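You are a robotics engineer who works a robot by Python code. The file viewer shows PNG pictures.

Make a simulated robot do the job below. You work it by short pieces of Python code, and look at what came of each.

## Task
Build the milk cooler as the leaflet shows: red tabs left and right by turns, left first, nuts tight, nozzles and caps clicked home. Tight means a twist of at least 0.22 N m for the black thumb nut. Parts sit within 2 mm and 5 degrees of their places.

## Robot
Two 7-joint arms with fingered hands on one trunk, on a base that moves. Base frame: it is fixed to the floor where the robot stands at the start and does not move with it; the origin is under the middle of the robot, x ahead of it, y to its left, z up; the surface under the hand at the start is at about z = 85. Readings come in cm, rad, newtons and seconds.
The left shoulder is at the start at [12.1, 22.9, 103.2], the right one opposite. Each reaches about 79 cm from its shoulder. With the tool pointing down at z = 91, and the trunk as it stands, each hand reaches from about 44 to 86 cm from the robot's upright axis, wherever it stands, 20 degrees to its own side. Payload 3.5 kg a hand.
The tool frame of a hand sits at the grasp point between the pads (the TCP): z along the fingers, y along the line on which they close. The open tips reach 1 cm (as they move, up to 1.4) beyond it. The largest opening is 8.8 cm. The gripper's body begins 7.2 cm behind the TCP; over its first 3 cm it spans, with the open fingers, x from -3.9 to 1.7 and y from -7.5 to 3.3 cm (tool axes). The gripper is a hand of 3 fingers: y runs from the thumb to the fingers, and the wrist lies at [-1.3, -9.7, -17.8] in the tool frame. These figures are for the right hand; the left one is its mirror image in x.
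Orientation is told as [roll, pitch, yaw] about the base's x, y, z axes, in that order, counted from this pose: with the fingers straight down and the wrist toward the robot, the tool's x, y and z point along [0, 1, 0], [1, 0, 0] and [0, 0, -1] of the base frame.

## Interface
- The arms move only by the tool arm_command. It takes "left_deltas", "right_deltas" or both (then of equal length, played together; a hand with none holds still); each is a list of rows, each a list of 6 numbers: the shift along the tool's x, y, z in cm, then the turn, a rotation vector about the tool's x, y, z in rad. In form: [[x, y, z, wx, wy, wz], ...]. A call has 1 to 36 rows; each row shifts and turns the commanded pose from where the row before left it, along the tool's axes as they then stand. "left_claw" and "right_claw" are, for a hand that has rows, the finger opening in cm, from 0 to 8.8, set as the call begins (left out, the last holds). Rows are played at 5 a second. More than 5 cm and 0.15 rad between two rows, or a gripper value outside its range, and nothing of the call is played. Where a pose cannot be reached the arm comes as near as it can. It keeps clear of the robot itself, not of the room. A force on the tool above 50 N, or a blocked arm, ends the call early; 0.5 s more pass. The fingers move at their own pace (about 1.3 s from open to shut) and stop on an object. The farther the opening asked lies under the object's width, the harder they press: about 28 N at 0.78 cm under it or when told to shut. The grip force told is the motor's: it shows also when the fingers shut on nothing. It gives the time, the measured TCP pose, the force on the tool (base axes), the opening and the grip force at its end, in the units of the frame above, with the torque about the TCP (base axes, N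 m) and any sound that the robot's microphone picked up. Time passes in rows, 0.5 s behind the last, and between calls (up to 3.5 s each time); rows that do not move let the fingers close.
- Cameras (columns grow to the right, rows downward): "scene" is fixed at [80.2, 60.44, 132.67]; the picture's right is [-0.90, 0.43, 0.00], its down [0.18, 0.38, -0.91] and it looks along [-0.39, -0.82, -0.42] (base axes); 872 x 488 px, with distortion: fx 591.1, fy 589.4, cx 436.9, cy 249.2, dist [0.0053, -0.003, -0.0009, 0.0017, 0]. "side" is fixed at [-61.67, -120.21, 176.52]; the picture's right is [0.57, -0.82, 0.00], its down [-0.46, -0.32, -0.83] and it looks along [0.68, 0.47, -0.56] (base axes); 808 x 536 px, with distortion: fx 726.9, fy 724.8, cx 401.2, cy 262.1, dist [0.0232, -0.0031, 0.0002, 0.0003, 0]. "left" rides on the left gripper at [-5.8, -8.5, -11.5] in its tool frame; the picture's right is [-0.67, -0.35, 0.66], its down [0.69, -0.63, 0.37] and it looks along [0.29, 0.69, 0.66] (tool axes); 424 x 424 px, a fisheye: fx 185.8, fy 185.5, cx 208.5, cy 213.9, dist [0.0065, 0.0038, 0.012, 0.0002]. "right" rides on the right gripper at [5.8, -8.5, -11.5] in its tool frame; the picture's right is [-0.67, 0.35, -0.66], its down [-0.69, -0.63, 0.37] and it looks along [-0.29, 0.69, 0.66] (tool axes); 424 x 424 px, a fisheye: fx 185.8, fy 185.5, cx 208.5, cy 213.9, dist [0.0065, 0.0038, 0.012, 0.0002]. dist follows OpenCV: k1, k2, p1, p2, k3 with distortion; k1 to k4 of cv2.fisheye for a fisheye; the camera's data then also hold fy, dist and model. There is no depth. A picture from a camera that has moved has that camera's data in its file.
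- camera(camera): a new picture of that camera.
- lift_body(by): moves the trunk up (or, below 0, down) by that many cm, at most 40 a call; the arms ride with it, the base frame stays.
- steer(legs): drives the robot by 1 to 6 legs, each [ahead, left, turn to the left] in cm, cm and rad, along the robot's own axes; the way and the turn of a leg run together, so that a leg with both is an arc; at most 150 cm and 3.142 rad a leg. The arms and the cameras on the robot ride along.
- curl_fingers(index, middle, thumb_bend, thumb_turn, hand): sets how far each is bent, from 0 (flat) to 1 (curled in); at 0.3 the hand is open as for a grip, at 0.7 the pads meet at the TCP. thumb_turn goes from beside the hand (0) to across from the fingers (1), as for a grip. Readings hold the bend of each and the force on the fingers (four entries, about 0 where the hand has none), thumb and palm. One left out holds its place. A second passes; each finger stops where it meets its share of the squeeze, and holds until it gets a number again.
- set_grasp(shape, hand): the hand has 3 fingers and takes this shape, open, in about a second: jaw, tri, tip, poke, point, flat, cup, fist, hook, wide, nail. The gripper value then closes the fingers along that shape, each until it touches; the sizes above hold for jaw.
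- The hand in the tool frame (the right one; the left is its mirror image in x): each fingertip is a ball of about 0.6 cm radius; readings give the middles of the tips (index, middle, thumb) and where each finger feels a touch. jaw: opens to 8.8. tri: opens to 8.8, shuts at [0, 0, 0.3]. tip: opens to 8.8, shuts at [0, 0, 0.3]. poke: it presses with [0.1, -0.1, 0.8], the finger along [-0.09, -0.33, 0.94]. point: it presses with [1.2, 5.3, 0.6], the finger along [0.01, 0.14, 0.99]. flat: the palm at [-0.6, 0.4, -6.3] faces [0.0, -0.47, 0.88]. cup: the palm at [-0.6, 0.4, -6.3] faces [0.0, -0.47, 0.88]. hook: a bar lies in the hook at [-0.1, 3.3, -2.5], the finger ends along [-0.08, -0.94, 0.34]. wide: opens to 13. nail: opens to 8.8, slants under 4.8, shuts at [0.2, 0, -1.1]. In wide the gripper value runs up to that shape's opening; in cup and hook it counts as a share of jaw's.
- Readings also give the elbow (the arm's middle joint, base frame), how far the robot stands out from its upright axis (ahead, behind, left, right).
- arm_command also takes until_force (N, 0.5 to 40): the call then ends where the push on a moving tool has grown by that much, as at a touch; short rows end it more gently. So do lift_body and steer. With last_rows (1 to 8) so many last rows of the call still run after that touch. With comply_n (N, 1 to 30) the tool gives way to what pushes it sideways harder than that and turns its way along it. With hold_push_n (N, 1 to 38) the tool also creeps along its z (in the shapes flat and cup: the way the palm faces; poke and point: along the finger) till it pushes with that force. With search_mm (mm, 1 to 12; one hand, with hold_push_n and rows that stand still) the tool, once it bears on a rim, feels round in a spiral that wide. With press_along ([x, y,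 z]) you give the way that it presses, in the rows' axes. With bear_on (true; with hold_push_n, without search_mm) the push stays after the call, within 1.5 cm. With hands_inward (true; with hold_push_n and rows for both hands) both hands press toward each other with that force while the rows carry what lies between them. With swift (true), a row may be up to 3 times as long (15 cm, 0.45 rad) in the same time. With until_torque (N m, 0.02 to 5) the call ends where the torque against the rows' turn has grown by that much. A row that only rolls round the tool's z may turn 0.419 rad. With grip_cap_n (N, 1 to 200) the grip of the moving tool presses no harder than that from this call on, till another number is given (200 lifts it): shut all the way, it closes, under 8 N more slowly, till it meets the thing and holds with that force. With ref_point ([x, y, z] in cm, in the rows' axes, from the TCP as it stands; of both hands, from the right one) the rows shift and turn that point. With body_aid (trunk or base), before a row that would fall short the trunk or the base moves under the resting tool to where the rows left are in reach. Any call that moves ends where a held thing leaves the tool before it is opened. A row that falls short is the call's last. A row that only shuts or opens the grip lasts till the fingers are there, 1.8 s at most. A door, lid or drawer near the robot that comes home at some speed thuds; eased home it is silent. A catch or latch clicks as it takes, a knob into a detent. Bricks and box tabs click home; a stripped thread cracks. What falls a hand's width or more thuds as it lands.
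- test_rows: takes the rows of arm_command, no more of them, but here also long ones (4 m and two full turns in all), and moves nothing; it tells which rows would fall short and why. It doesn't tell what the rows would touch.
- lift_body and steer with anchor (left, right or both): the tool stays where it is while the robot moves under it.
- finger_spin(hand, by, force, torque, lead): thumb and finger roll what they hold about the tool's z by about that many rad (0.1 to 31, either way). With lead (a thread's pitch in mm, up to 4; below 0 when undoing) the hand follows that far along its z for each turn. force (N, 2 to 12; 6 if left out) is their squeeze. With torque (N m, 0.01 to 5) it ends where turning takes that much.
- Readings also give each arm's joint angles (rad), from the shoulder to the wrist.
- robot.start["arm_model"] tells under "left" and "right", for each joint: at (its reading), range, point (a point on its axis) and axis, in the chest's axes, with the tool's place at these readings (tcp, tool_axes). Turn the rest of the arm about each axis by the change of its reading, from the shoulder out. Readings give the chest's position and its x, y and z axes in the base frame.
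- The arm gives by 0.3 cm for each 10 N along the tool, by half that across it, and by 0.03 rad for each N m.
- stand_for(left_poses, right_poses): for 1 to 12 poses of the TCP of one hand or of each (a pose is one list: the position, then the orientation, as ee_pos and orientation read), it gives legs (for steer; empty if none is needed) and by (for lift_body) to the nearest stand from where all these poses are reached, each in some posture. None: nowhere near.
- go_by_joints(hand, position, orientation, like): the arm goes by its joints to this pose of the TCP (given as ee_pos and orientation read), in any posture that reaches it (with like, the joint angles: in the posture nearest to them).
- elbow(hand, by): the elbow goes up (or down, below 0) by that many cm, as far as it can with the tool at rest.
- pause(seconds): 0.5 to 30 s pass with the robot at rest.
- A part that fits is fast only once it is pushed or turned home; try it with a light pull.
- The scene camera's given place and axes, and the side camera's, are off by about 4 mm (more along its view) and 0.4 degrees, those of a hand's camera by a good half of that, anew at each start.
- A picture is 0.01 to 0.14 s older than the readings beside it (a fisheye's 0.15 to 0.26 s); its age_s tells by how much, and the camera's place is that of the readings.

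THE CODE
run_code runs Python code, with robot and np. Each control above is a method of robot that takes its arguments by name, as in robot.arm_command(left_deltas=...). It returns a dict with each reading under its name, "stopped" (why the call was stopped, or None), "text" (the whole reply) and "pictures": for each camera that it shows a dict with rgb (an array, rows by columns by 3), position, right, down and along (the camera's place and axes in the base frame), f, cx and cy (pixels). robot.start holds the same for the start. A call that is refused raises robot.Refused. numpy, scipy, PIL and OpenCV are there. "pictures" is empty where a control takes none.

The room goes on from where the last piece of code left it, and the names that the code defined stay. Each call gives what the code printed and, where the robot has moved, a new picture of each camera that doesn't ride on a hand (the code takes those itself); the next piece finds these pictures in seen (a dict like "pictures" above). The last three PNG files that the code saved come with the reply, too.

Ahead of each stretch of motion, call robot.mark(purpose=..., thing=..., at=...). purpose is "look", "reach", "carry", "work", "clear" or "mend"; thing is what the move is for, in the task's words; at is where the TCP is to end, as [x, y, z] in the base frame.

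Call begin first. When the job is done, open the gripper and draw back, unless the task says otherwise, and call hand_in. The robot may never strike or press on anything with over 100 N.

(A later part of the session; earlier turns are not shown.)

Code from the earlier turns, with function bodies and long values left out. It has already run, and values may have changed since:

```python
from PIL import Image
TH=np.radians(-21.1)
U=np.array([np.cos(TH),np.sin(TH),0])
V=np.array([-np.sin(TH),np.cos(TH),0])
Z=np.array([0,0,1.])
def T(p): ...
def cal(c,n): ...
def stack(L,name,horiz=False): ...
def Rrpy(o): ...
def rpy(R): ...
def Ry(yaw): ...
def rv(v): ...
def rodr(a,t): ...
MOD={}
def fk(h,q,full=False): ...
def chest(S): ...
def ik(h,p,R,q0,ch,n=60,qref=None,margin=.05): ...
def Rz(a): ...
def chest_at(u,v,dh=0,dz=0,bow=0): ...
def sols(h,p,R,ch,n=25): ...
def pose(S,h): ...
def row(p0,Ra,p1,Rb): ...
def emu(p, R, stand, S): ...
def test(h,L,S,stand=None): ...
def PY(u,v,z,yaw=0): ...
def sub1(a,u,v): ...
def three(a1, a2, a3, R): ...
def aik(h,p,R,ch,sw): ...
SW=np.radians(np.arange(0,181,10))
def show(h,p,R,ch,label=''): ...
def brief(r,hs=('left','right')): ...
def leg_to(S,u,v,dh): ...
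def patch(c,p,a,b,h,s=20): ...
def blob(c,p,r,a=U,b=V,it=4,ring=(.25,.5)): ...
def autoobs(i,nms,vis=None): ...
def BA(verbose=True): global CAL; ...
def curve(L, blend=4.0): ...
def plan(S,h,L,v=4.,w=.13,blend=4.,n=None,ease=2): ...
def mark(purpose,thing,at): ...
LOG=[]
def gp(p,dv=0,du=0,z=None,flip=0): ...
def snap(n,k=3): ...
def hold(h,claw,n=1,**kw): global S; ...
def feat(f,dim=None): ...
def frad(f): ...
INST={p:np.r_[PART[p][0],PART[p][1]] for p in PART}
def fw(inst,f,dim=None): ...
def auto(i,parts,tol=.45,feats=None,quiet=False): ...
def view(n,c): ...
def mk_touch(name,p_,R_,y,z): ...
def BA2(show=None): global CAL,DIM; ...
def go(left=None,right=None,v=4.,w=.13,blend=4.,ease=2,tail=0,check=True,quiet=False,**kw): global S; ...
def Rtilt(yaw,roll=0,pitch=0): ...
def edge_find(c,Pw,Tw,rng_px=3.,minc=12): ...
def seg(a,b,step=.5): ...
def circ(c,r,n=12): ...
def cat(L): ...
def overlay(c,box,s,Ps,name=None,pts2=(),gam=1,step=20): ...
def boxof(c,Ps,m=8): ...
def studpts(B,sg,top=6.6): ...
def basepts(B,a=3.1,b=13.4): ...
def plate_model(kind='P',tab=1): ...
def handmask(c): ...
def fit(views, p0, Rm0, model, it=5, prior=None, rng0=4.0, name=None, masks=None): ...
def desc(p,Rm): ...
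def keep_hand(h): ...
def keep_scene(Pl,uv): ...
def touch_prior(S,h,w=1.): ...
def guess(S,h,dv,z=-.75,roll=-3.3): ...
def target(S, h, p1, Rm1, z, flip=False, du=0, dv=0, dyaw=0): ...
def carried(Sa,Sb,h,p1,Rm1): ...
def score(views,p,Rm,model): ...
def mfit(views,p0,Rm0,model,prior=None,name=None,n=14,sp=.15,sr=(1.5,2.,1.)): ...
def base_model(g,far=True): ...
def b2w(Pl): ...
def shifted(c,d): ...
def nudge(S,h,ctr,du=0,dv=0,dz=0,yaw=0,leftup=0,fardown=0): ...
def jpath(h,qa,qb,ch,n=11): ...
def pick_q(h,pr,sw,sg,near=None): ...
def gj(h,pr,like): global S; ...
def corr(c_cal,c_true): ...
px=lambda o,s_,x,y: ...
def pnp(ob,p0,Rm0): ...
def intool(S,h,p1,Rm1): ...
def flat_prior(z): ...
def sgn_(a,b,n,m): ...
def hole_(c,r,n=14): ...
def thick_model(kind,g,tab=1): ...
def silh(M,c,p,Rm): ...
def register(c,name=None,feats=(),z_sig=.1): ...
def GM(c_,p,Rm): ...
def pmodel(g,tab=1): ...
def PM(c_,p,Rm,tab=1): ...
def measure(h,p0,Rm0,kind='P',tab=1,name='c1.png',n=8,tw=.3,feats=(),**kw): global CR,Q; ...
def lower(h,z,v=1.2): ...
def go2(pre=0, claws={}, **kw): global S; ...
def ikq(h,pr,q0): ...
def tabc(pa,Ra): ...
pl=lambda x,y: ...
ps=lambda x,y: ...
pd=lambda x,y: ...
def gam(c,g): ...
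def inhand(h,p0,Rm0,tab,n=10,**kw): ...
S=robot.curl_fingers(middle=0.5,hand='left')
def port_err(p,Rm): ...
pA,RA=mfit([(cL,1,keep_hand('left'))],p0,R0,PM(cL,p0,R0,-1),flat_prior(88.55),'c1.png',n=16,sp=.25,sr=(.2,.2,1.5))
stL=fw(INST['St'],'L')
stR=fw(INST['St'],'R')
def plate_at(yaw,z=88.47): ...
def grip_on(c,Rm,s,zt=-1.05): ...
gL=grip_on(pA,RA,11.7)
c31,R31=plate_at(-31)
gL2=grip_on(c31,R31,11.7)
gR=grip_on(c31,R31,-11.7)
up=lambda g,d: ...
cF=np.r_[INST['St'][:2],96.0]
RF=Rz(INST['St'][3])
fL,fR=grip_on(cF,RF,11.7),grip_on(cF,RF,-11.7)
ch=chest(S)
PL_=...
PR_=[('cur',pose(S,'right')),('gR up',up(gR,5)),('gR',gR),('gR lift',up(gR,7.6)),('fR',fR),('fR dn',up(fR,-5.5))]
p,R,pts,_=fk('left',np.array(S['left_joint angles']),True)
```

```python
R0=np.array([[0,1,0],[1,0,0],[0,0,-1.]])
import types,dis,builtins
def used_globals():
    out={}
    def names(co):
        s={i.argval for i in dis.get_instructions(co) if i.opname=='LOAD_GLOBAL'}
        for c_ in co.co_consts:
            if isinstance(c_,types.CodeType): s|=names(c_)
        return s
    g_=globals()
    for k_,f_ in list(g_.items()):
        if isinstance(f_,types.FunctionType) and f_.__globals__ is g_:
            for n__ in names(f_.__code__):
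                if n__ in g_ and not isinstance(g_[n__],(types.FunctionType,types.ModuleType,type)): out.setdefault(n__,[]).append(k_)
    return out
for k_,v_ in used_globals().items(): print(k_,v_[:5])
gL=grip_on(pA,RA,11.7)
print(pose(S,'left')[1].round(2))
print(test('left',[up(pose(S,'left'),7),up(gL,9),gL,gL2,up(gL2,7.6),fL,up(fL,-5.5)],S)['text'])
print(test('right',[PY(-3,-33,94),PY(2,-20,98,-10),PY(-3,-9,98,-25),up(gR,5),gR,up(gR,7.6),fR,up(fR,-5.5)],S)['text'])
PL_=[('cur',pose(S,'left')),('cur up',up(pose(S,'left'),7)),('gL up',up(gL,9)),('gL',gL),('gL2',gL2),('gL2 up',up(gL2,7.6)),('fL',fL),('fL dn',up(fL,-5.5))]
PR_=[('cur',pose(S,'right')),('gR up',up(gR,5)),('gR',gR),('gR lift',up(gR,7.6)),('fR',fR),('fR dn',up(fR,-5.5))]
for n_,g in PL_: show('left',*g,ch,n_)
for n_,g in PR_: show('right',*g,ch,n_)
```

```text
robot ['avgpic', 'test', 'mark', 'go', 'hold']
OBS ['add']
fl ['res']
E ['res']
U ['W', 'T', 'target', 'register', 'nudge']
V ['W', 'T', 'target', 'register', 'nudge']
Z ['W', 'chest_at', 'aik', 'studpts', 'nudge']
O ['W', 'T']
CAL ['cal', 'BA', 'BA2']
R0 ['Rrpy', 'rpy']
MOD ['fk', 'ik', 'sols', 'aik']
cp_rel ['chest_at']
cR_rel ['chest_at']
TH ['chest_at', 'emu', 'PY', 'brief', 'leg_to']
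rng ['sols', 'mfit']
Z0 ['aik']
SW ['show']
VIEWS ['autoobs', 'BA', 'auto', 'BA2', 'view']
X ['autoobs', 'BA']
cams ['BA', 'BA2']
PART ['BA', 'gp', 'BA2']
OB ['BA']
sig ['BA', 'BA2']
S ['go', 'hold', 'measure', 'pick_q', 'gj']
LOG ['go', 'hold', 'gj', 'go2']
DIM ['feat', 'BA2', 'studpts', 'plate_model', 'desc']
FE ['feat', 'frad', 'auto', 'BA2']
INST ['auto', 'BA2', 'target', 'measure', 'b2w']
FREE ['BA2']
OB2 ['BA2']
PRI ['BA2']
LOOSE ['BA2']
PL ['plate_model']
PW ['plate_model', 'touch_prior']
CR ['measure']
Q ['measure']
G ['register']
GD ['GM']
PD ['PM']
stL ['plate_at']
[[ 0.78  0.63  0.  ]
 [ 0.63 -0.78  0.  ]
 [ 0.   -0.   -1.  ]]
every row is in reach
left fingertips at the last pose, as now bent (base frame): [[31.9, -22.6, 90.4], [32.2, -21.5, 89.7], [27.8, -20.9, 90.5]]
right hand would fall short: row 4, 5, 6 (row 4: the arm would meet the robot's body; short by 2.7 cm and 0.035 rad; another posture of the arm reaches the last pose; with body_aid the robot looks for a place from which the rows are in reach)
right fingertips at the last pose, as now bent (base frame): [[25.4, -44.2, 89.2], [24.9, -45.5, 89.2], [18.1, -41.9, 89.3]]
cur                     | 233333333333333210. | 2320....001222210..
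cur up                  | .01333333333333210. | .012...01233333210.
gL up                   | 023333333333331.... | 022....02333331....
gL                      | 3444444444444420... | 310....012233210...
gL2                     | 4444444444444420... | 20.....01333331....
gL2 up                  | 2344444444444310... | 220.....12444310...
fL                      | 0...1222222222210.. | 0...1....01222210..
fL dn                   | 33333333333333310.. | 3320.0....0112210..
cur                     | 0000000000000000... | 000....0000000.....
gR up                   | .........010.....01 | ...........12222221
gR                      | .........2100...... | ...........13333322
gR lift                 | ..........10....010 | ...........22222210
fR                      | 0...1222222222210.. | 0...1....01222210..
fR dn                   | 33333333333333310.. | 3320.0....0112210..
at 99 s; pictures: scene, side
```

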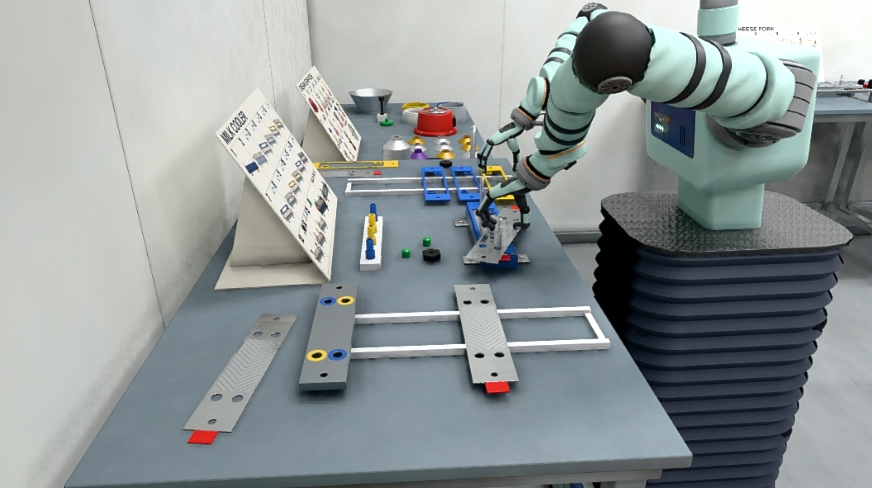

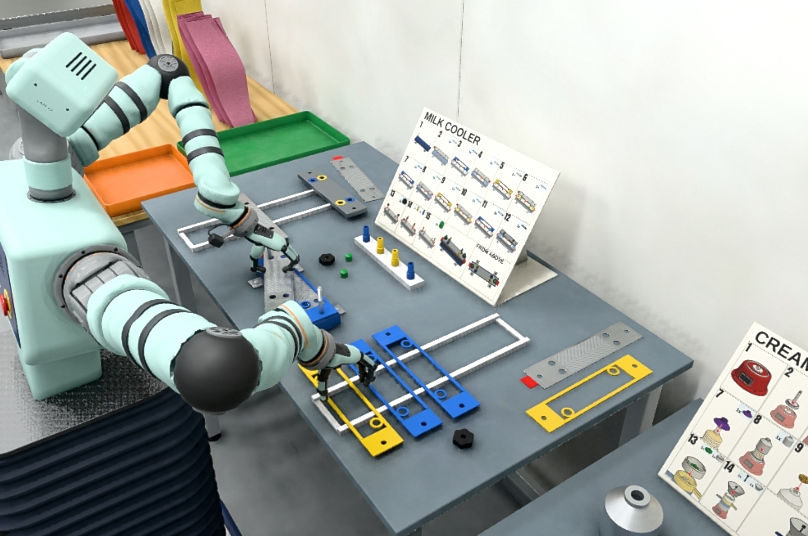

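```python
def moved(ch_,du=0,dv=0,dh=0,S_=None):
    S_=S_ or S; x,y,hd=S_['robot x, y, heading']; o=np.array([x,y,0.]); A=Rz(np.radians(dh))
    return o+du*U+dv*V+A@(ch_[0]-o),A@ch_[1]
for du_,dv_,dh_ in ((-7,0,0),(-10,0,0),(-7,0,-10),(-7,5,-15)):
    c_=moved(ch,du_,dv_,dh_); print('stand',du_,dv_,dh_)
    for n_,g in PL_[2:]: show('left',*g,c_,n_)
    for n_,g in PR_[1:]: show('right',*g,c_,n_)
    show('right',*PY(-7,-33.2,86.2),c_,'Y1'); show('left',*PY(6,33.4,86),c_,'B'); show('right',*PY(8.5,-33.7,86.2),c_,'G2'); show('left',*PY(0,0,96),c_,'hoverL')
```

```text
stand -7 0 0
gL up                   | 4566666666666420... | 420.....12345420...
gL                      | 4567777777776421... | 20.....013455421...
gL2                     | 4567777777776420... | 1....0..01345420...
gL2 up                  | 4577777777776420... | 31...0...1233420...
fL                      | 33345555555555310.. | 3331.....12345310..
fL dn                   | 34555555555554310.. | 321......01234310..
gR up                   | ........0...0011211 | ........0..24444211
gR                      | 2............000010 | 1......00..13443210
gR lift                 | ............0112221 | ..........024444321
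fR                      | 33345555555555310.. | 3331.....12345310..
fR dn                   | 34555555555554310.. | 321......01234310..
Y1                      | 3333333333333110... | 210....0011110.....
B                       | 578888888888741.... | 10.....02345641....
G2                      | 6789999999997420... | 10.....013456420...
hoverL                  | 1233456777777653210 | 1210.0...0235653210
stand -10 0 0
gL up                   | 4578888888886420... | 31...0..01234420...
gL                      | 4567888888886421... | 10......12356421...
gL2                     | 4568999999996421... | 0....0...0134421...
gL2 up                  | 4578888888886420... | 20...10..0112220...
fL                      | 34556666666665310.. | 3420....013455310..
fL dn                   | 34577777777765310.. | 321......01344310..
gR up                   | 0........0011122210 | 0.........024553210
gR                      | 11.....000001111210 | 00....02...13443210
gR lift                 | ..........011223210 | ........0.024553210
fR                      | 34556666666665310.. | 3420....012455310..
fR dn                   | 34577777777765310.. | 321......01344310..
Y1                      | 4444444444444210... | 21.....01122220....
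B                       | 6789999999997420... | 10.....013456420...
G2                      | 6789999999997520... | 1......012345520...
hoverL                  | 123556789999865320. | 121..0...124565320.
stand -7 0 -10
gL up                   | 234555555555520.... | 231....01245520....
gL                      | 455555555555531.... | 21.....02334431....
gL2                     | 455555555555531.... | 10...0..1245531....
gL2 up                  | 345555555555520.... | 32...0..0134520....
fL                      | 1112333333333310... | 11120....0133310...
fL dn                   | 3333333333333320... | 3320.0....012320...
gR up                   | 0.......00111223321 | 0......0..024554321
gR                      | 120...0111111122221 | 000...11...13554321
gR lift                 | .........0112233321 | ..........024665321
fR                      | 234567777777764210. | 2320....0134564210.
fR dn                   | 234577777777754210. | 220......023454210.
Y1                      | 444444444444431.... | 21.....01122221....
B                       | 6777777777777301... | 10.....023344301...
G2                      | 5678999999997531... | 0......012344531...
hoverL                  | 210113455555554210. | 21010.0..013454210.
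stand -7 5 -15
gL up                   | 123444444444420.... | 1220...12344420....
gL                      | 444444444444431.... | 310....01123331....
gL2                     | 455555555555531.... | 21.....02233431....
gL2 up                  | 234444444444420.... | 230....01344420....
fL                      | 1..0133333333320... | 1..00.0..0123320...
fL dn                   | 3333333333333320... | 3310.10...012320...
gR up                   | 0.....0122223333321 | 0.....01..024554321
gR                      | 1221113322222222221 | 00..0131...13453221
gR lift                 | 0......012233344321 | 0......1..024654321
fR                      | 234677777777754210. | 2320....1235654210.
fR dn                   | 234678888888754210. | 221.....0123454210.
Y1                      | 466666666666631.... | 10.....01344431....
B                       | 5555555555555211... | 210....011233211...
G2                      | 5678999999997531... | ....00....00000.0..
hoverL                  | 210002356666664210. | 21000.1...13464210.
at 99 s; pictures: none, as the robot has not moved
```

```python
b_=S['robot x, y, heading']; print(T([b_[0],b_[1],0]),np.degrees(b_[2]-TH))
for st in ((-51.6,-.2,0),(-53.6,-.2,0),(-51,0,np.radians(-8)),(-51,0,np.radians(-12))):
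    print(st,leg_to(S,*st))
    print('  L',test('left',[PY(-6,3,96,-25),up(gL,9),gL,gL2,up(gL2,7.6),fL,up(fL,-5.5)],S,st)['text'].split('\n')[0])
    print('  R',test('right',[PY(-11,-20,95,-15),up(gR,6),gR,up(gR,7.6),fR,up(fR,-5.5),up(fR,3),PY(-7,-33.2,92),PY(-7,-33.2,86.2),PY(-7,-33.2,92),PY(0,0,97)],S,st)['text'].split('\n')[0])
```

```text
[-43.597  -0.155   0.   ] -0.15673419935354047
(-51.6, -0.2, 0) [-8.002785952115305, -0.055703456294946024, 0.002735527829196449]
  L every row is in reach
  R right hand would fall short: row 1, 3 (row 1: joint 4 at its end (1 is at the shoulder); short by 11.4 cm and 0.192 rad; another posture of the arm reaches the last pose; with body_aid the robot looks for a place from which the rows are in reach)
(-53.6, -0.2, 0) [-10.002784704929734, -0.05843898412414573, 0.002735527829196449]
  L every row is in reach
  R every row is in reach
(-51, 0, np.float64(-0.13962634015954636)) [-7.400924202741222, -0.37193799630802843, -0.13689081233034994]
  L every row is in reach
  R right hand would fall short: row 2, 3, 4, 5 (row 2: the arm would meet the other arm; short by 4.4 cm and 0.087 rad; another posture of the arm reaches the last pose; with body_aid the robot looks for a place from which the rows are in reach)
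(-51, 0, np.float64(-0.20943951023931956)) [-7.390822358381373, -0.6306302597110947, -0.2067039824101231]
  L every row is in reach
  R right hand would fall short: row 2, 3, 4, 5, 11 (row 2: the arm would meet the other arm; short by 6.7 cm and 0.122 rad; the last pose is in reach with the trunk moved by -5.0 cm; with body_aid the robot looks for a place from which the rows are in reach)
at 99 s; pictures: scene, side
```

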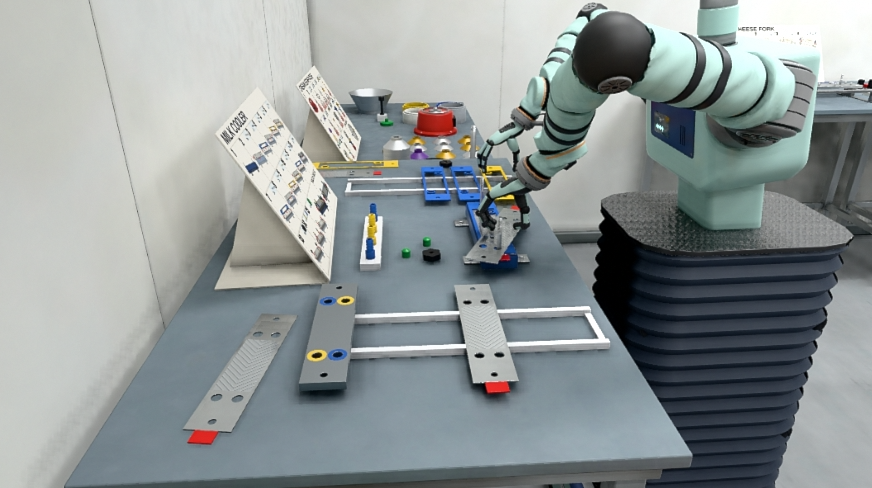

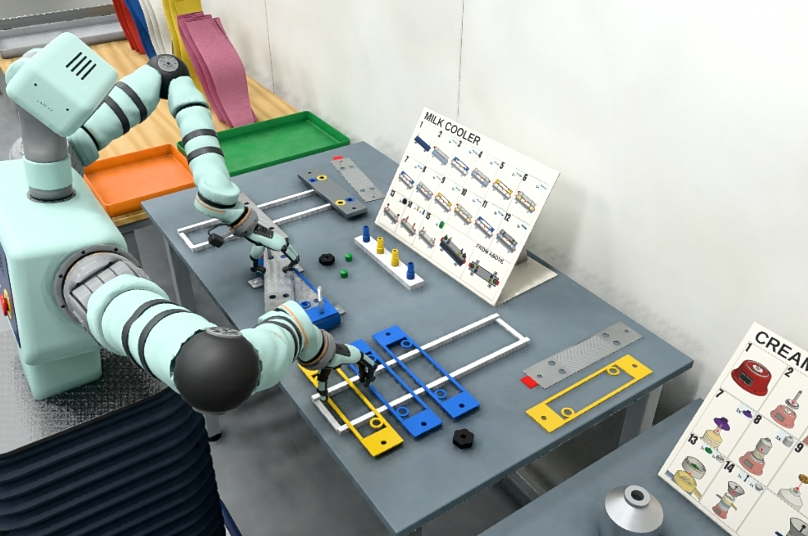

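```python
mark('mend','second plate (tab right)',pose(S,'left')[0]-10*U)
S=robot.steer(legs=[[-10.,0.,0.]]); LOG.append(S); brief(S); b_=S['robot x, y, heading']; print(T([b_[0],b_[1],0]),np.degrees(b_[2]-TH))
mark('mend','second plate (tab right)',up(gL,3.5)[0])
S=robot.set_grasp(shape='jaw',hand='left'); LOG.append(S)
go(left=[PY(-7,9,97,-27),up(gL,10),up(gL,3.5)],right=[PY(-12,-22,94,-12),PY(-10.5,-11,93,-24)],v=3.5,blend=3,tail=2,left_claw=7.0,right_claw=6.9)
Q={n:snap(n,3) for n in ('left','right')}
cL=register(cal(Q['left'],'left'),'c2.png')
pA2,RA2=mfit([(cL,1,None)],pA,RA,PM(cL,pA,RA,-1),flat_prior(88.5),'c1.png',n=8,sp=.15,sr=(.2,.2,.5)); print(port_err(pA2,RA2))
Image.fromarray(Q['right']['rgb']).resize((900,900),Image.BICUBIC).save('c3.png')
```

```text
t 100.9 stopped None
left T [-12.17   4.27  89.53] rp [0.003 0.003] yaw -30.12 F [-0.2, -0.2, 0.0] M [0.0, -0.01, 0.02] gap 2.98 gf 0.0 ff [0.0, 0.0, 0.0, 0.1, 0.0, 0.1]
    q [1.922, 0.841, -1.974, 2.25, -2.761, 1.026, -1.67] elb [-19.  33. 125.] tips [[-0.2, 2.15, -0.94], [1.01, 2.84, 0.31], [-0.1, -2.41, -1.11]]
right T [-17.5  -33.48  89.46] rp [-0.004  0.002] yaw -0.21 F [0.2, -0.3, 0.9] M [-0.04, 0.02, 0.03] gap 6.21 gf 0.0 ff [0.0, 0.0, 0.0, 0.1, 0.0, 0.1]
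    q [0.433, 1.88, -0.744, 2.512, 0.878, -0.944, 1.679] elb [-44. -53. 122.] tips [[0.47, 3.75, 0.28], [-0.87, 3.78, 0.31], [-0.02, -3.91, 0.21]]
[-53.744   0.142   0.   ] 0.1297446982118714
rows 10
t 105.3 stopped None
left T [ 3.36 15.2  90.74] rp [-0.002 -0.003] yaw -24.56 F [0.9, 1.1, 0.3] M [-0.01, 0.01, 0.02] gap 7.02 gf 0.0 ff [0.0, 0.0, 0.1, 0.0, 0.0, 0.1]
    q [1.918, 1.012, -2.058, 1.77, -2.166, 0.55, -2.176] elb [-21.  38. 125.] tips [[-0.47, 4.11, 0.42], [0.87, 4.14, 0.29], [0.03, -4.14, 0.3]]
right T [-10.57 -10.76  92.89] rp [-0.002 -0.003] yaw -23.82 F [0.9, 0.0, 1.4] M [-0.02, 0.01, 0.01] gap 6.73 gf 0.0 ff [0.0, 0.1, 0.0, 0.0, 0.1, 0.0]
    q [1.375, 0.81, -1.227, 2.251, 1.787, -2.47, 2.976] elb [-19. -36. 111.] tips [[0.52, 4.07, 0.27], [-0.96, 4.1, 0.34], [-0.04, -4.19, 0.14]]
{'left_mean force': [-0.07, -0.11, -0.1], 'right_mean force': [-0.04, 0.22, 0.26], "left joints allow a turn about the tool's z of": [0.175, -2.967], "right joints allow a turn about the tool's z of": [0.0, -3.316]}
camera shift u,v,z -0.03 0.128 0.024 rot mrad [-0.6 -0.   0.6] 24 0
scores [136, 136, 136, 136, 136, 136, 136, 136]
centre [-1.507  4.302 88.544] holes [ 3.251 14.757 88.574] [-6.264 -6.153 88.513] yaw -24.47  left-up 0.15  far-down 0.03
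fit 0.16 [158]
(array([ 0.252, 11.412, 88.563]), array([0.186, 0.015]))
at 105 s; pictures: scene, side, c2.png, c1.png, c3.png
```

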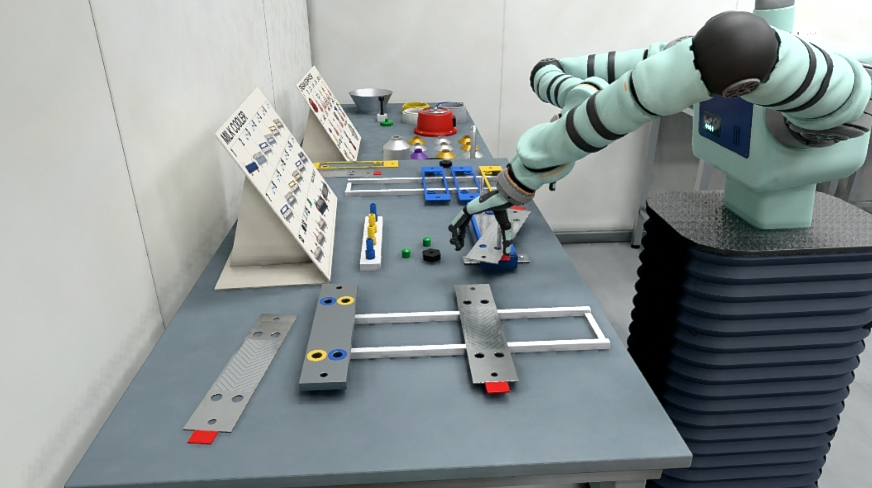

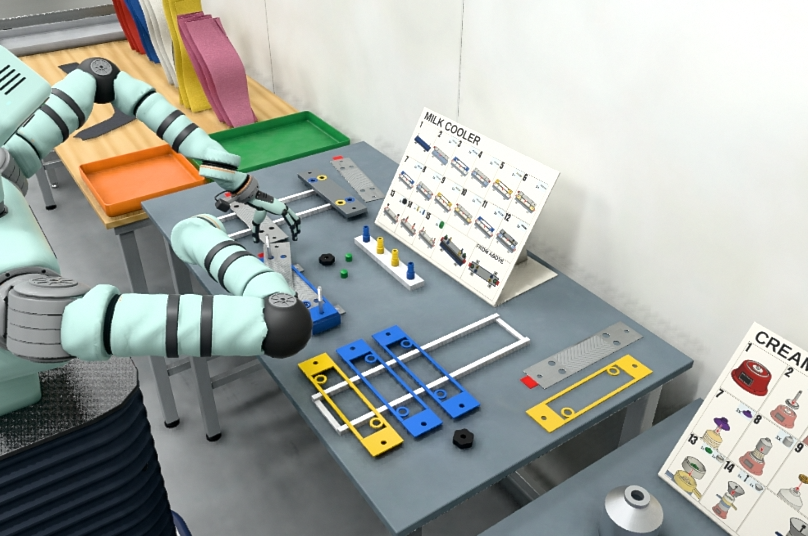

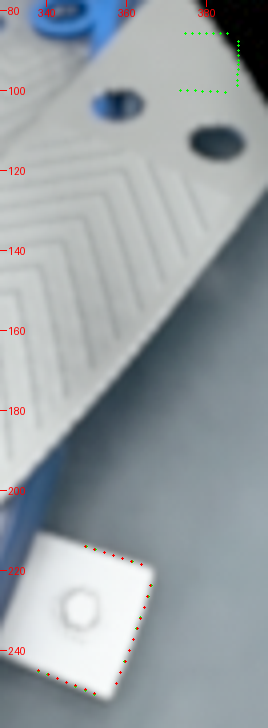

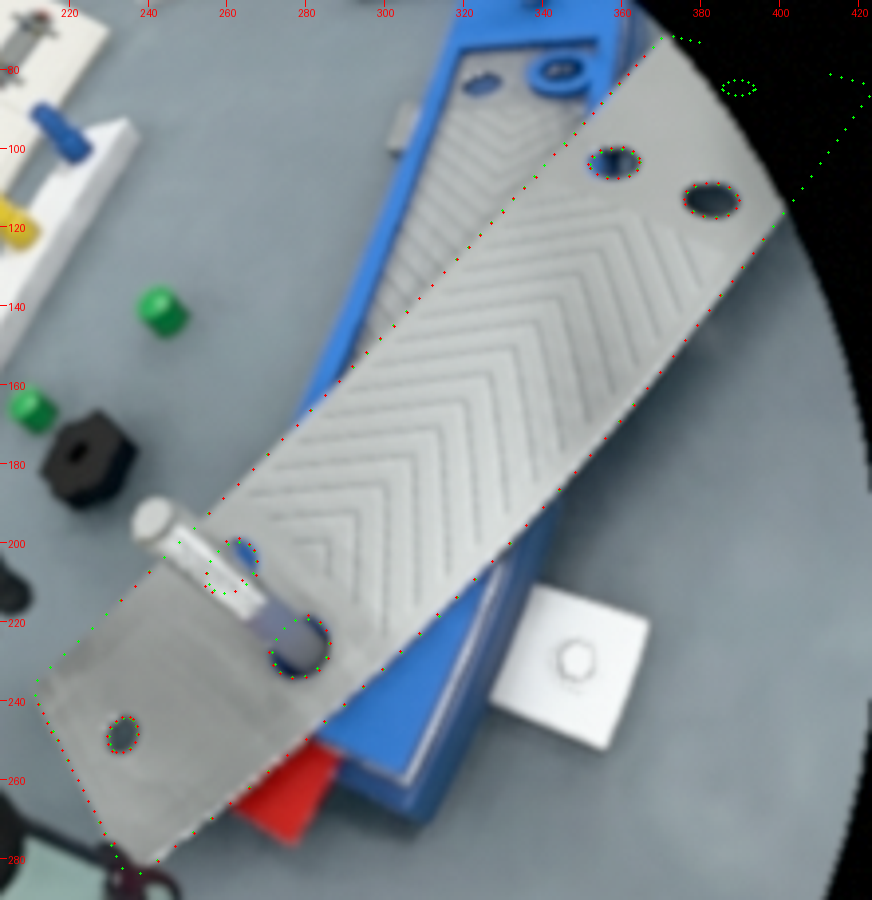

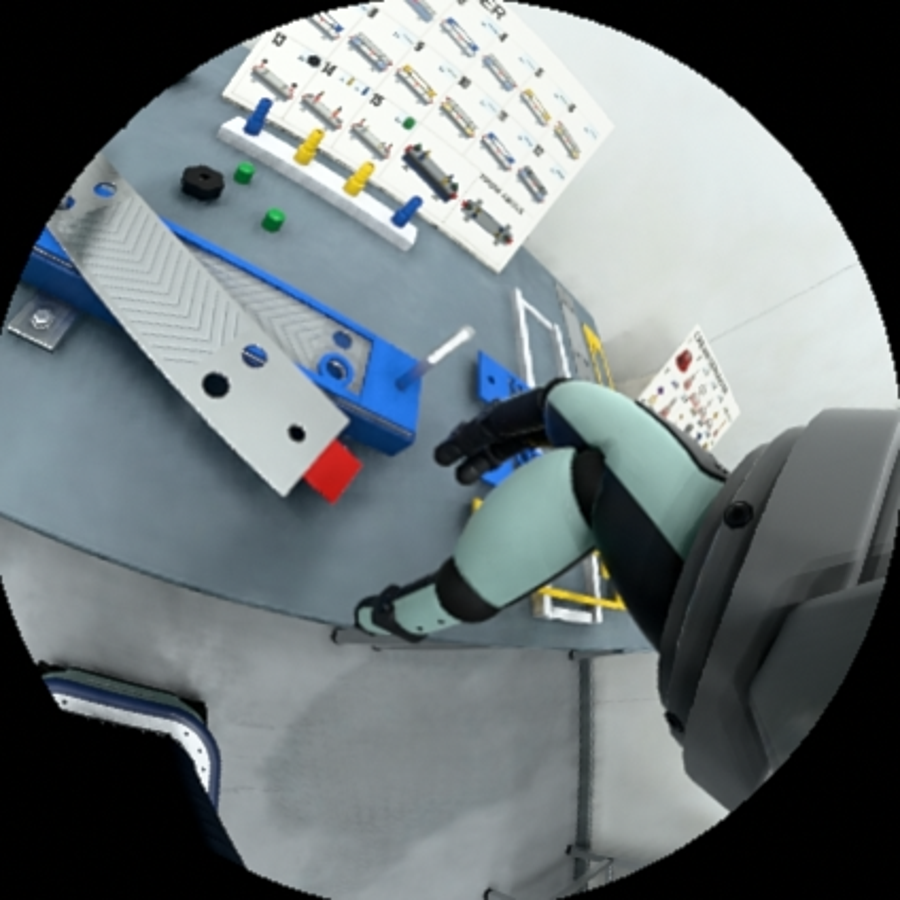

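```python
pA,RA=pA2,Rz(TH+np.radians(-24.45)); gL=grip_on(pA,RA,11.6)
mark('mend','second plate (tab right)',gL[0])
go(left=[gL],v=1.2,ease=1,until_force=4)
if not S['stopped']:
    hold('left',3.5,2,grip_cap_n=14)
    Q={n:snap(n,3) for n in ('left',)}
    cL=register(cal(Q['left'],'left'))
    pA3,RA3=mfit([(cL,1,None)],pA,RA,PM(cL,pA,RA,-1),None,'c1.png',n=8,sp=.15,sr=(1,1,.5)); print(port_err(pA3,RA3)); intool(S,'left',pA3,RA3)
```

```text
rows 4
t 107.0 stopped None
left T [ 3.42 14.69 87.52] rp [0.003 0.   ] yaw -24.28 F [-1.1, -0.2, 1.0] M [-0.01, 0.03, -0.02] gap 7.02 gf 0.0 ff [0.1, 0.0, 0.0, 0.0, 0.0, 0.0]
    q [1.831, 0.97, -2.03, 1.742, -2.293, 0.562, -2.087] elb [-20.  38. 123.] tips [[-0.47, 4.11, 0.42], [0.87, 4.14, 0.29], [0.03, -4.14, 0.3]]
{"left joints allow a turn about the tool's z of": [0.175, -2.793]}
t 108.3 stopped None
left T [ 3.3  14.78 87.44] rp [0.001 0.   ] yaw -24.05 F [-2.7, 2.5, 0.1] M [-0.07, -0.09, 0.04] gap 4.01 gf 14.0 ff [9.3, 1.4, 0.0, 0.0, 14.3, 0.1]
    q [1.827, 0.972, -2.028, 1.744, -2.302, 0.562, -2.08] elb [-20.  38. 122.] tips [[-0.5, 2.74, 0.32], [0.9, 2.13, 0.21], [-0.03, -2.49, 0.12]]
{'left_mean force': [-0.75, 0.85, -0.23], 'left_touch': [[-0.63, 2.93, -1.22], [0.98, 3.12, -1.2], [-0.07, -2.75, -1.2]], 'right_mean force': [-0.03, -0.02, -0.23], "left joints allow a turn about the tool's z of": [0.175, -2.793]}
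camera shift u,v,z 0.031 0.048 0.109 rot mrad [ 0.3 -0.1 -0. ] 24 0
scores [91, 91, 91, 91, 91, 91, 91, 84]
centre [-1.476  4.274 88.571] holes [ 3.389 14.679 88.679] [-6.342 -6.131 88.463] yaw -25.06  left-up 0.54  far-down -0.52
fit 0.19 [121]
(array([ 0.356, 11.365, 88.627]), array([ 0.291, -0.032]))
in tool: centre [-11.539  -0.081  -1.143] long axis [ 1.     0.018 -0.008] across [-0.018  1.    -0.009]
at 108 s; pictures: scene, side, c1.png
```

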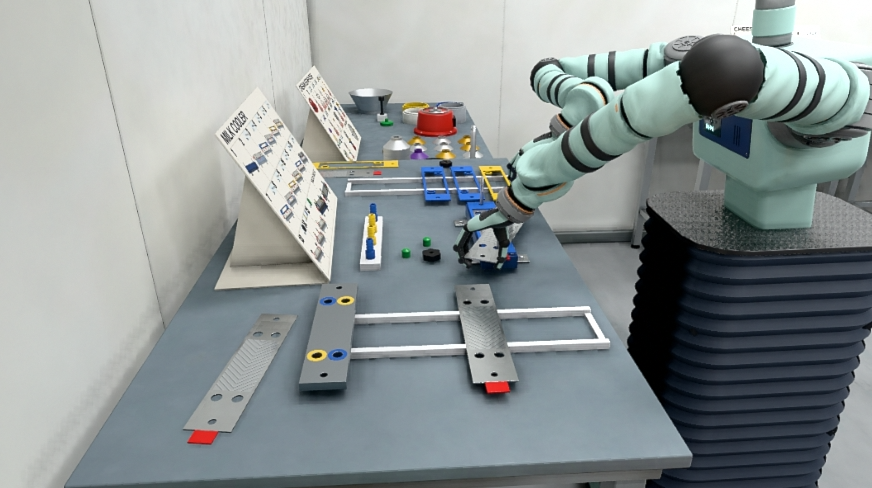

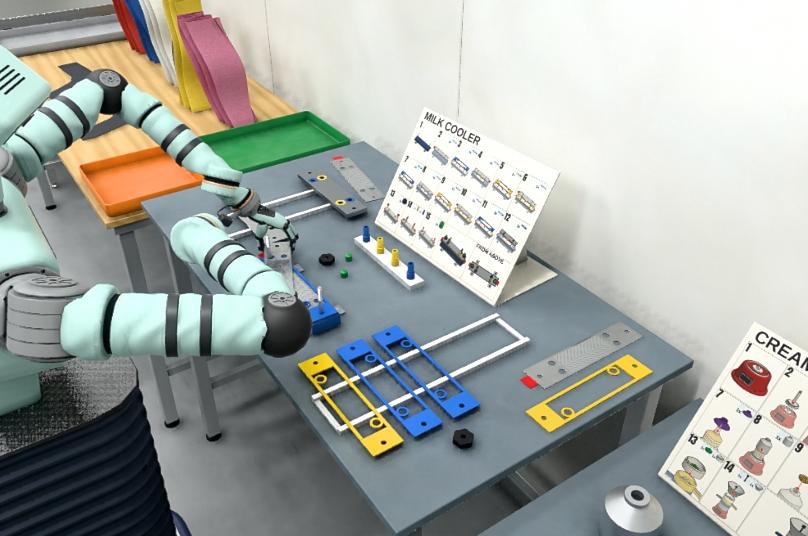

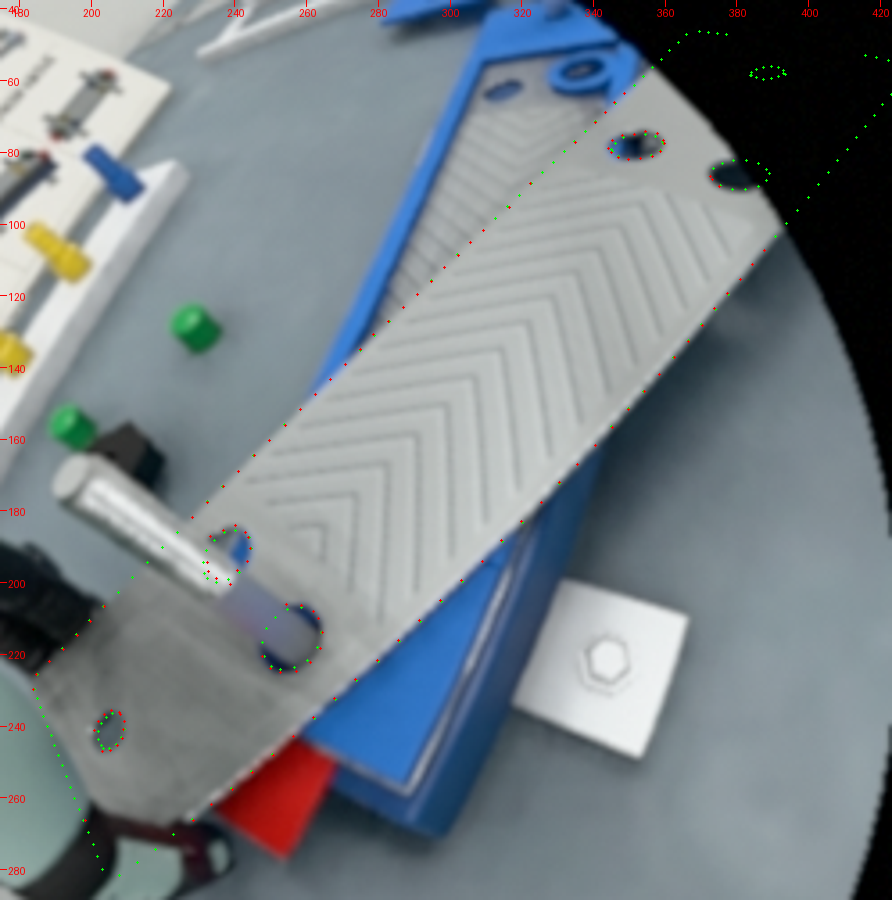

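```python
ctr=pA3+7.2*RA3[:,1]-1.344*RA3[:,0]; Sa=S
tg=nudge(S,'left',ctr,yaw=-8.5,du=.03,dv=-.03)
mark('mend','second plate (tab right)',tg[0])
go(left=[tg],v=1.,w=.035,ease=1,tail=2,until_force=10)
Q={n:snap(n,3) for n in ('left','right')}
cL=register(cal(Q['left'],'left')); cR=register(cal(Q['right'],'right'))
p_,R_=carried(Sa,S,'left',pA3,RA3)
pA4,RA4=mfit([(cL,1,None),(cR,1,None)],p_,R_,PM(cL,p_,R_,-1),None,'c1.png',n=12,sp=.15,sr=(1,1,2)); print(port_err(pA4,RA4)); intool(S,'left',pA4,RA4)
```

```text
rows 6
t 110.0 stopped None
left T [ 3.75 14.26 87.53] rp [-0.003  0.004] yaw -32.7 F [-1.7, 2.2, -0.2] M [-0.06, -0.03, -0.06] gap 3.8 gf 12.7 ff [10.3, 2.0, 0.1, 0.0, 15.8, 0.0]
    q [1.885, 0.93, -2.131, 1.672, -2.044, 0.365, -2.293] elb [-20.  36. 123.] tips [[-0.49, 2.61, 0.32], [0.94, 2.07, 0.21], [-0.06, -2.56, 0.19]]
{'left_mean force': [-1.59, 1.91, -0.2], 'left_touch': [[-0.61, 2.98, -1.37], [1.0, 2.94, -1.45], [0.03, -2.84, -1.35]], 'right_mean force': [-0.37, -0.5, 0.02], "left joints allow a turn about the tool's z of": [0.0, -2.793]}
camera shift u,v,z -0.024 0.022 0.003 rot mrad [-0.5  0.1  0.9] 36 0
camera shift u,v,z 0.056 0.013 -0.116 rot mrad [ 0.4 -0.5 -0.4] 30 0
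scores [208, 208, 208, 208, 208, 208, 208, 208, 208, 208, 140, 50]
centre [-2.6    4.654 88.66 ] holes [ 3.828 14.168 89.014] [-9.028 -4.859 88.306] yaw -34.05  left-up 1.77  far-down -0.07
fit 0.22 [122, 140]
(array([ 0.315, 11.37 , 88.88 ]), array([ 0.25 , -0.028]))
in tool: centre [-11.519  -0.153  -1.095] long axis [ 0.999  0.023 -0.034] across [-0.024  1.    -0.005]
at 110 s; pictures: scene, side, c1.png
```

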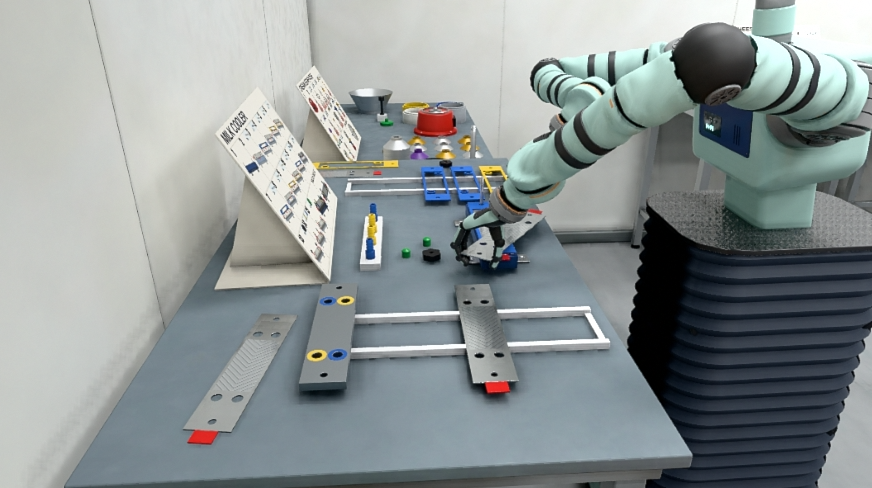

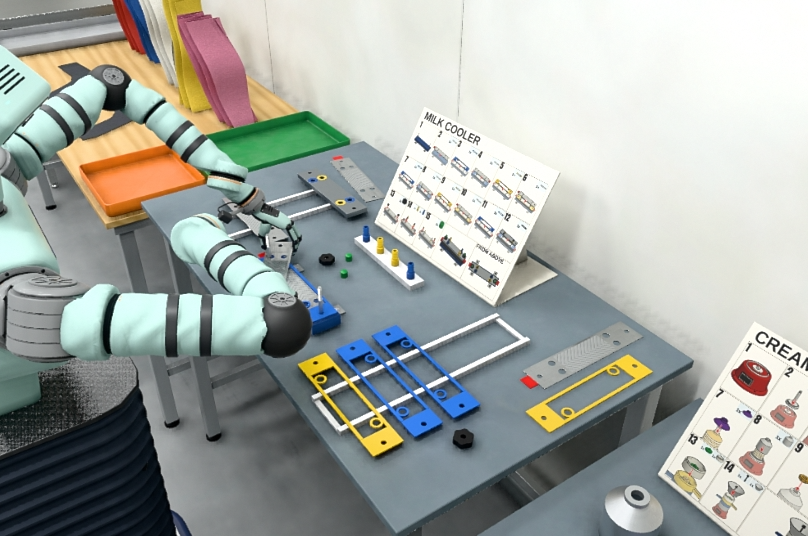

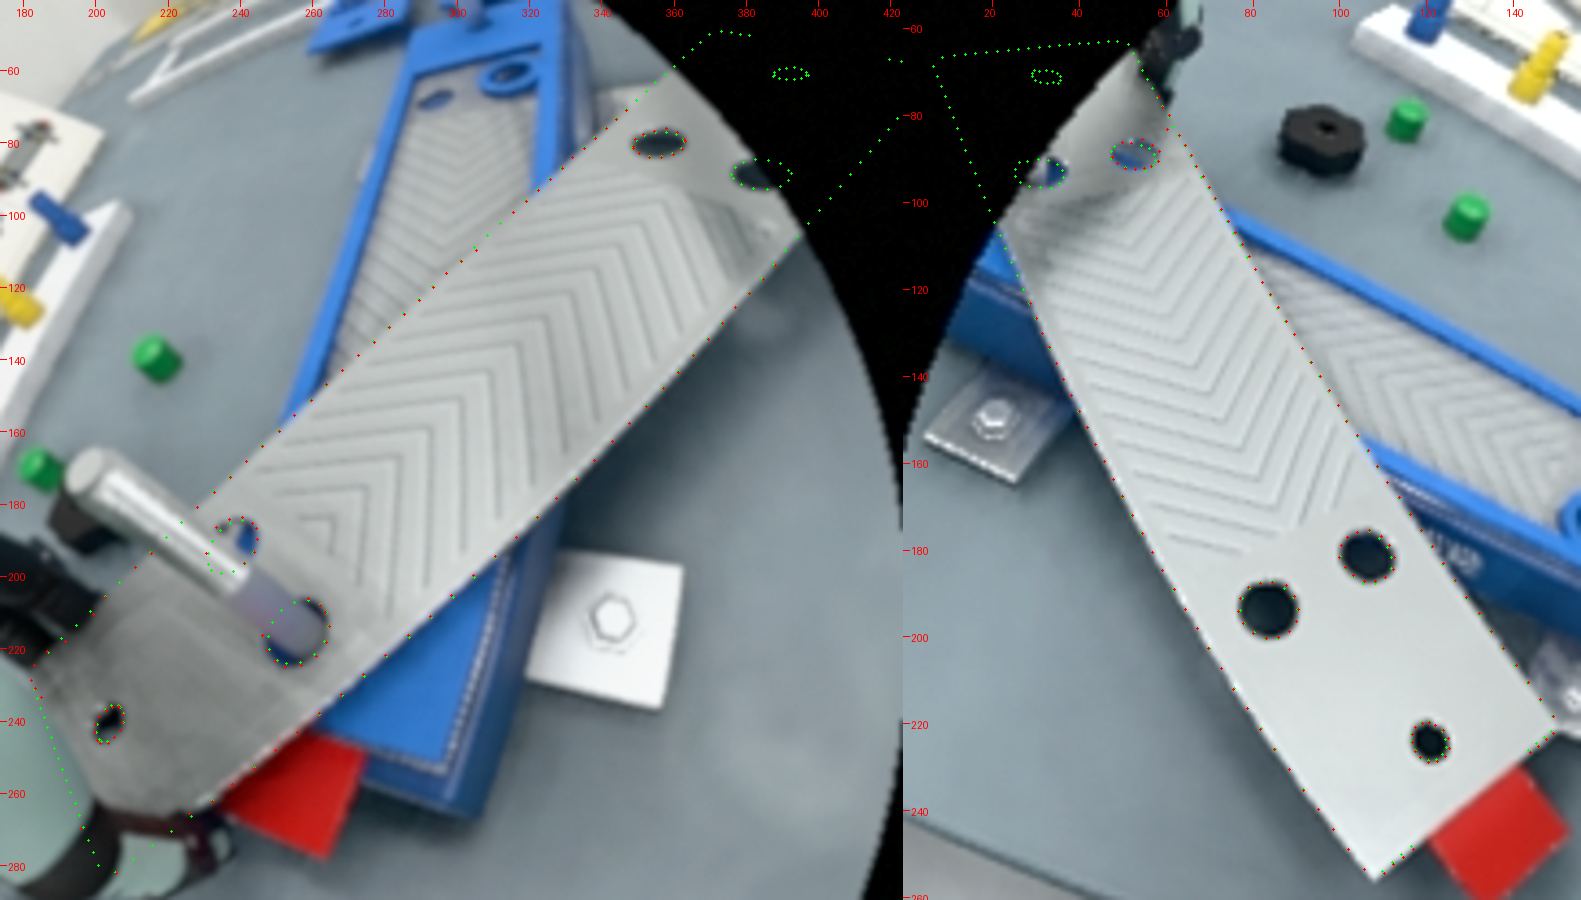

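```python
Rl=Rz(TH+np.radians(-34.0)); hR=pA4-11.6*RA4[:,1]
gR=(hR-1.15*Z,Ry(TH+np.radians(-34.0))); print(T(gR[0]))
print(test('right',[up(gR,3.5),gR,up(gR,4),up(gR,8),fR,up(fR,-5.5)],S)['text'])
pl=pose(S,'left')
print(test('left',[up(pl,4),up(pl,7.5),fL,up(fL,-5.5)],S)['text'])
ch=chest(S)
for n_,g in [('up',up(gR,3.5)),('gR',gR),('lift',up(gR,8)),('fR',fR)]:
    show('right',*g,ch,n_)
    for l in aik('right',*g,ch,np.radians([90,110,130,150])):
        if l[1][5]<0: print('    ',round(np.degrees(l[0])),l[1].round(2),T(l[3]).round(0))
```

```text
[-9.092 -4.953 87.153]
every row is in reach
right fingertips at the last pose, as now bent (base frame): [[25.6, -44.6, 89.1], [25.2, -45.9, 89.1], [17.8, -42.1, 89.2]]
every row is in reach
left fingertips at the last pose, as now bent (base frame): [[32.4, -23.2, 89.2], [32.5, -21.7, 89.3], [27.8, -20.9, 89.2]]
up                      | 0..........00111210 | 0.......0..24553210
     110 [ 1.82  0.59 -1.64  1.9   1.81 -1.99  2.98] [-19. -27. 119.]
     130 [ 2.1   0.53 -1.93  1.9   1.82 -1.62  2.9 ] [-20. -24. 125.]
     150 [ 2.35  0.4  -2.19  1.9   1.87 -1.26  2.81] [-23. -19. 130.]
gR                      | 10.........00001110 | 00.....1...13543210
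     110 [ 1.77  0.55 -1.69  1.87  1.72 -1.94  2.99] [-18. -27. 117.]
     130 [ 2.04  0.48 -1.97  1.87  1.74 -1.58  2.93] [-19. -23. 123.]
     150 [ 2.28  0.35 -2.21  1.87  1.79 -1.23  2.87] [-22. -18. 128.]
lift                    | ........0..01122210 | ........0.024554210
     110 [ 1.9   0.64 -1.58  1.92  1.93 -2.06  2.97] [-19. -28. 121.]
     130 [ 2.18  0.59 -1.88  1.92  1.93 -1.67  2.84] [-21. -25. 128.]
     150 [ 2.44  0.47 -2.15  1.92  1.98 -1.29  2.72] [-25. -20. 133.]
fR                      | 34456666666665310.. | 3421....013455310..
     90 [ 1.47  0.92 -1.21  1.84  1.4  -1.61  1.78] [-22. -39. 113.]
     110 [ 1.8   0.96 -1.63  1.84  1.44 -1.31  1.83] [-22. -38. 121.]
     130 [ 2.13  0.88 -2.04  1.84  1.46 -1.    1.87] [-23. -34. 127.]
     150 [ 2.37  0.72 -2.38  1.84  1.47 -0.68  1.92] [-24. -28. 132.]
at 110 s; pictures: scene, side
```

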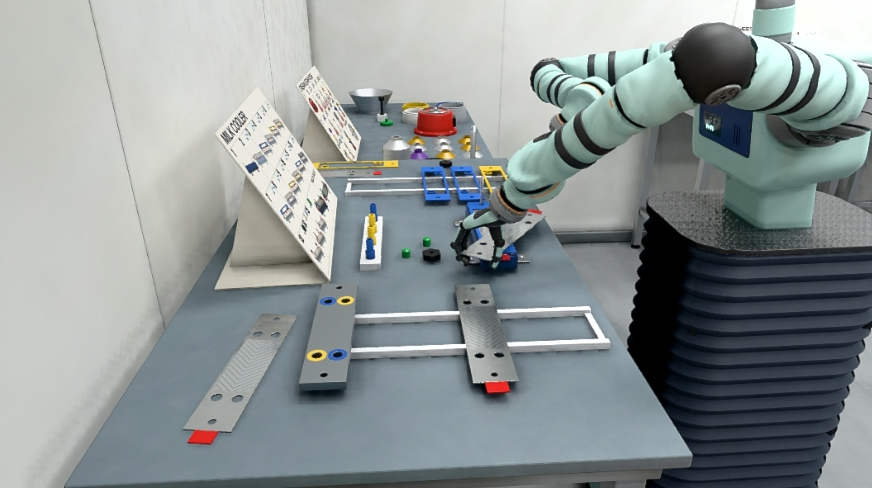

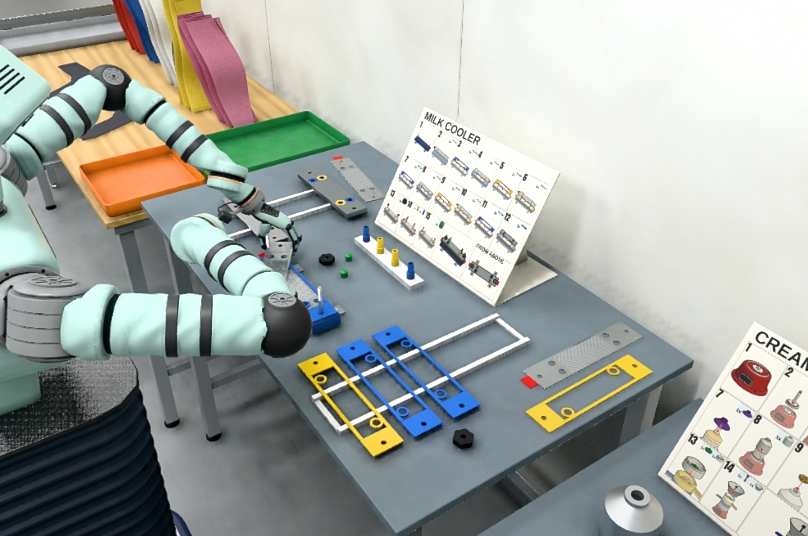

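```python
mark('mend','second plate (tab right)',gR[0])
go(right=[up(gR,4.5),up(gR,2.6)],v=1.6,w=.05,blend=2,tail=2)
Q={n:snap(n,3) for n in ('left','right')}
cL=register(cal(Q['left'],'left')); cR=register(cal(Q['right'],'right'))
pA5,RA5=mfit([(cL,1,None),(cR,1,None)],pA4,RA4,PM(cL,pA4,RA4,-1),None,'c1.png',n=6,sp=.1,sr=(.5,.5,.5)); print(port_err(pA5,RA5)); intool(S,'left',pA5,RA5); intool(S,'right',pA5,RA5)
```

```text
rows 8
t 112.3 stopped None
right T [-8.96 -4.91 89.64] rp [-0.001  0.   ] yaw -34.13 F [0.1, 0.4, 0.2] M [0.06, 0.03, -0.01] gap 6.73 gf 0.1 ff [0.0, 0.0, 0.0, 0.0, 0.1, 0.1]
    q [2.073, 0.487, -1.997, 1.97, 1.738, -1.581, 3.025] elb [-18. -22. 127.] tips [[0.52, 4.07, 0.27], [-0.96, 4.1, 0.34], [-0.04, -4.19, 0.14]]
{'left_mean force': [-0.35, 0.78, -0.59], 'left_touch': [[-0.7, 3.01, -1.5], [0.98, 3.06, -1.47], [-0.03, -2.79, -1.52]], 'right_mean force': [-0.15, 0.56, 0.25], "right joints allow a turn about the tool's z of": [0.0, -4.363]}
camera shift u,v,z -0.034 0.044 0.03 rot mrad [-0.4  0.4  0.3] 32 0
camera shift u,v,z 0.022 -0.003 -0.062 rot mrad [-0.2 -0.1  0.1] 39 0
scores [216, 216, 216, 215, 215, 215]
centre [-2.638  4.733 88.607] holes [ 3.941 14.142 88.996] [-9.216 -4.675 88.219] yaw -34.96  left-up 1.94  far-down -0.96
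fit 0.22 [125, 150]
(array([ 0.385, 11.401, 88.828]), array([0.319, 0.004]))
in tool: centre [-11.507  -0.265  -1.096] long axis [ 0.999  0.041 -0.034] across [-0.042  0.999 -0.021]
in tool: centre [11.53  -0.172  1.021] long axis [ 0.999  0.014 -0.035] across [-0.015  1.    -0.017]
at 112 s; pictures: scene, side, c1.png
```

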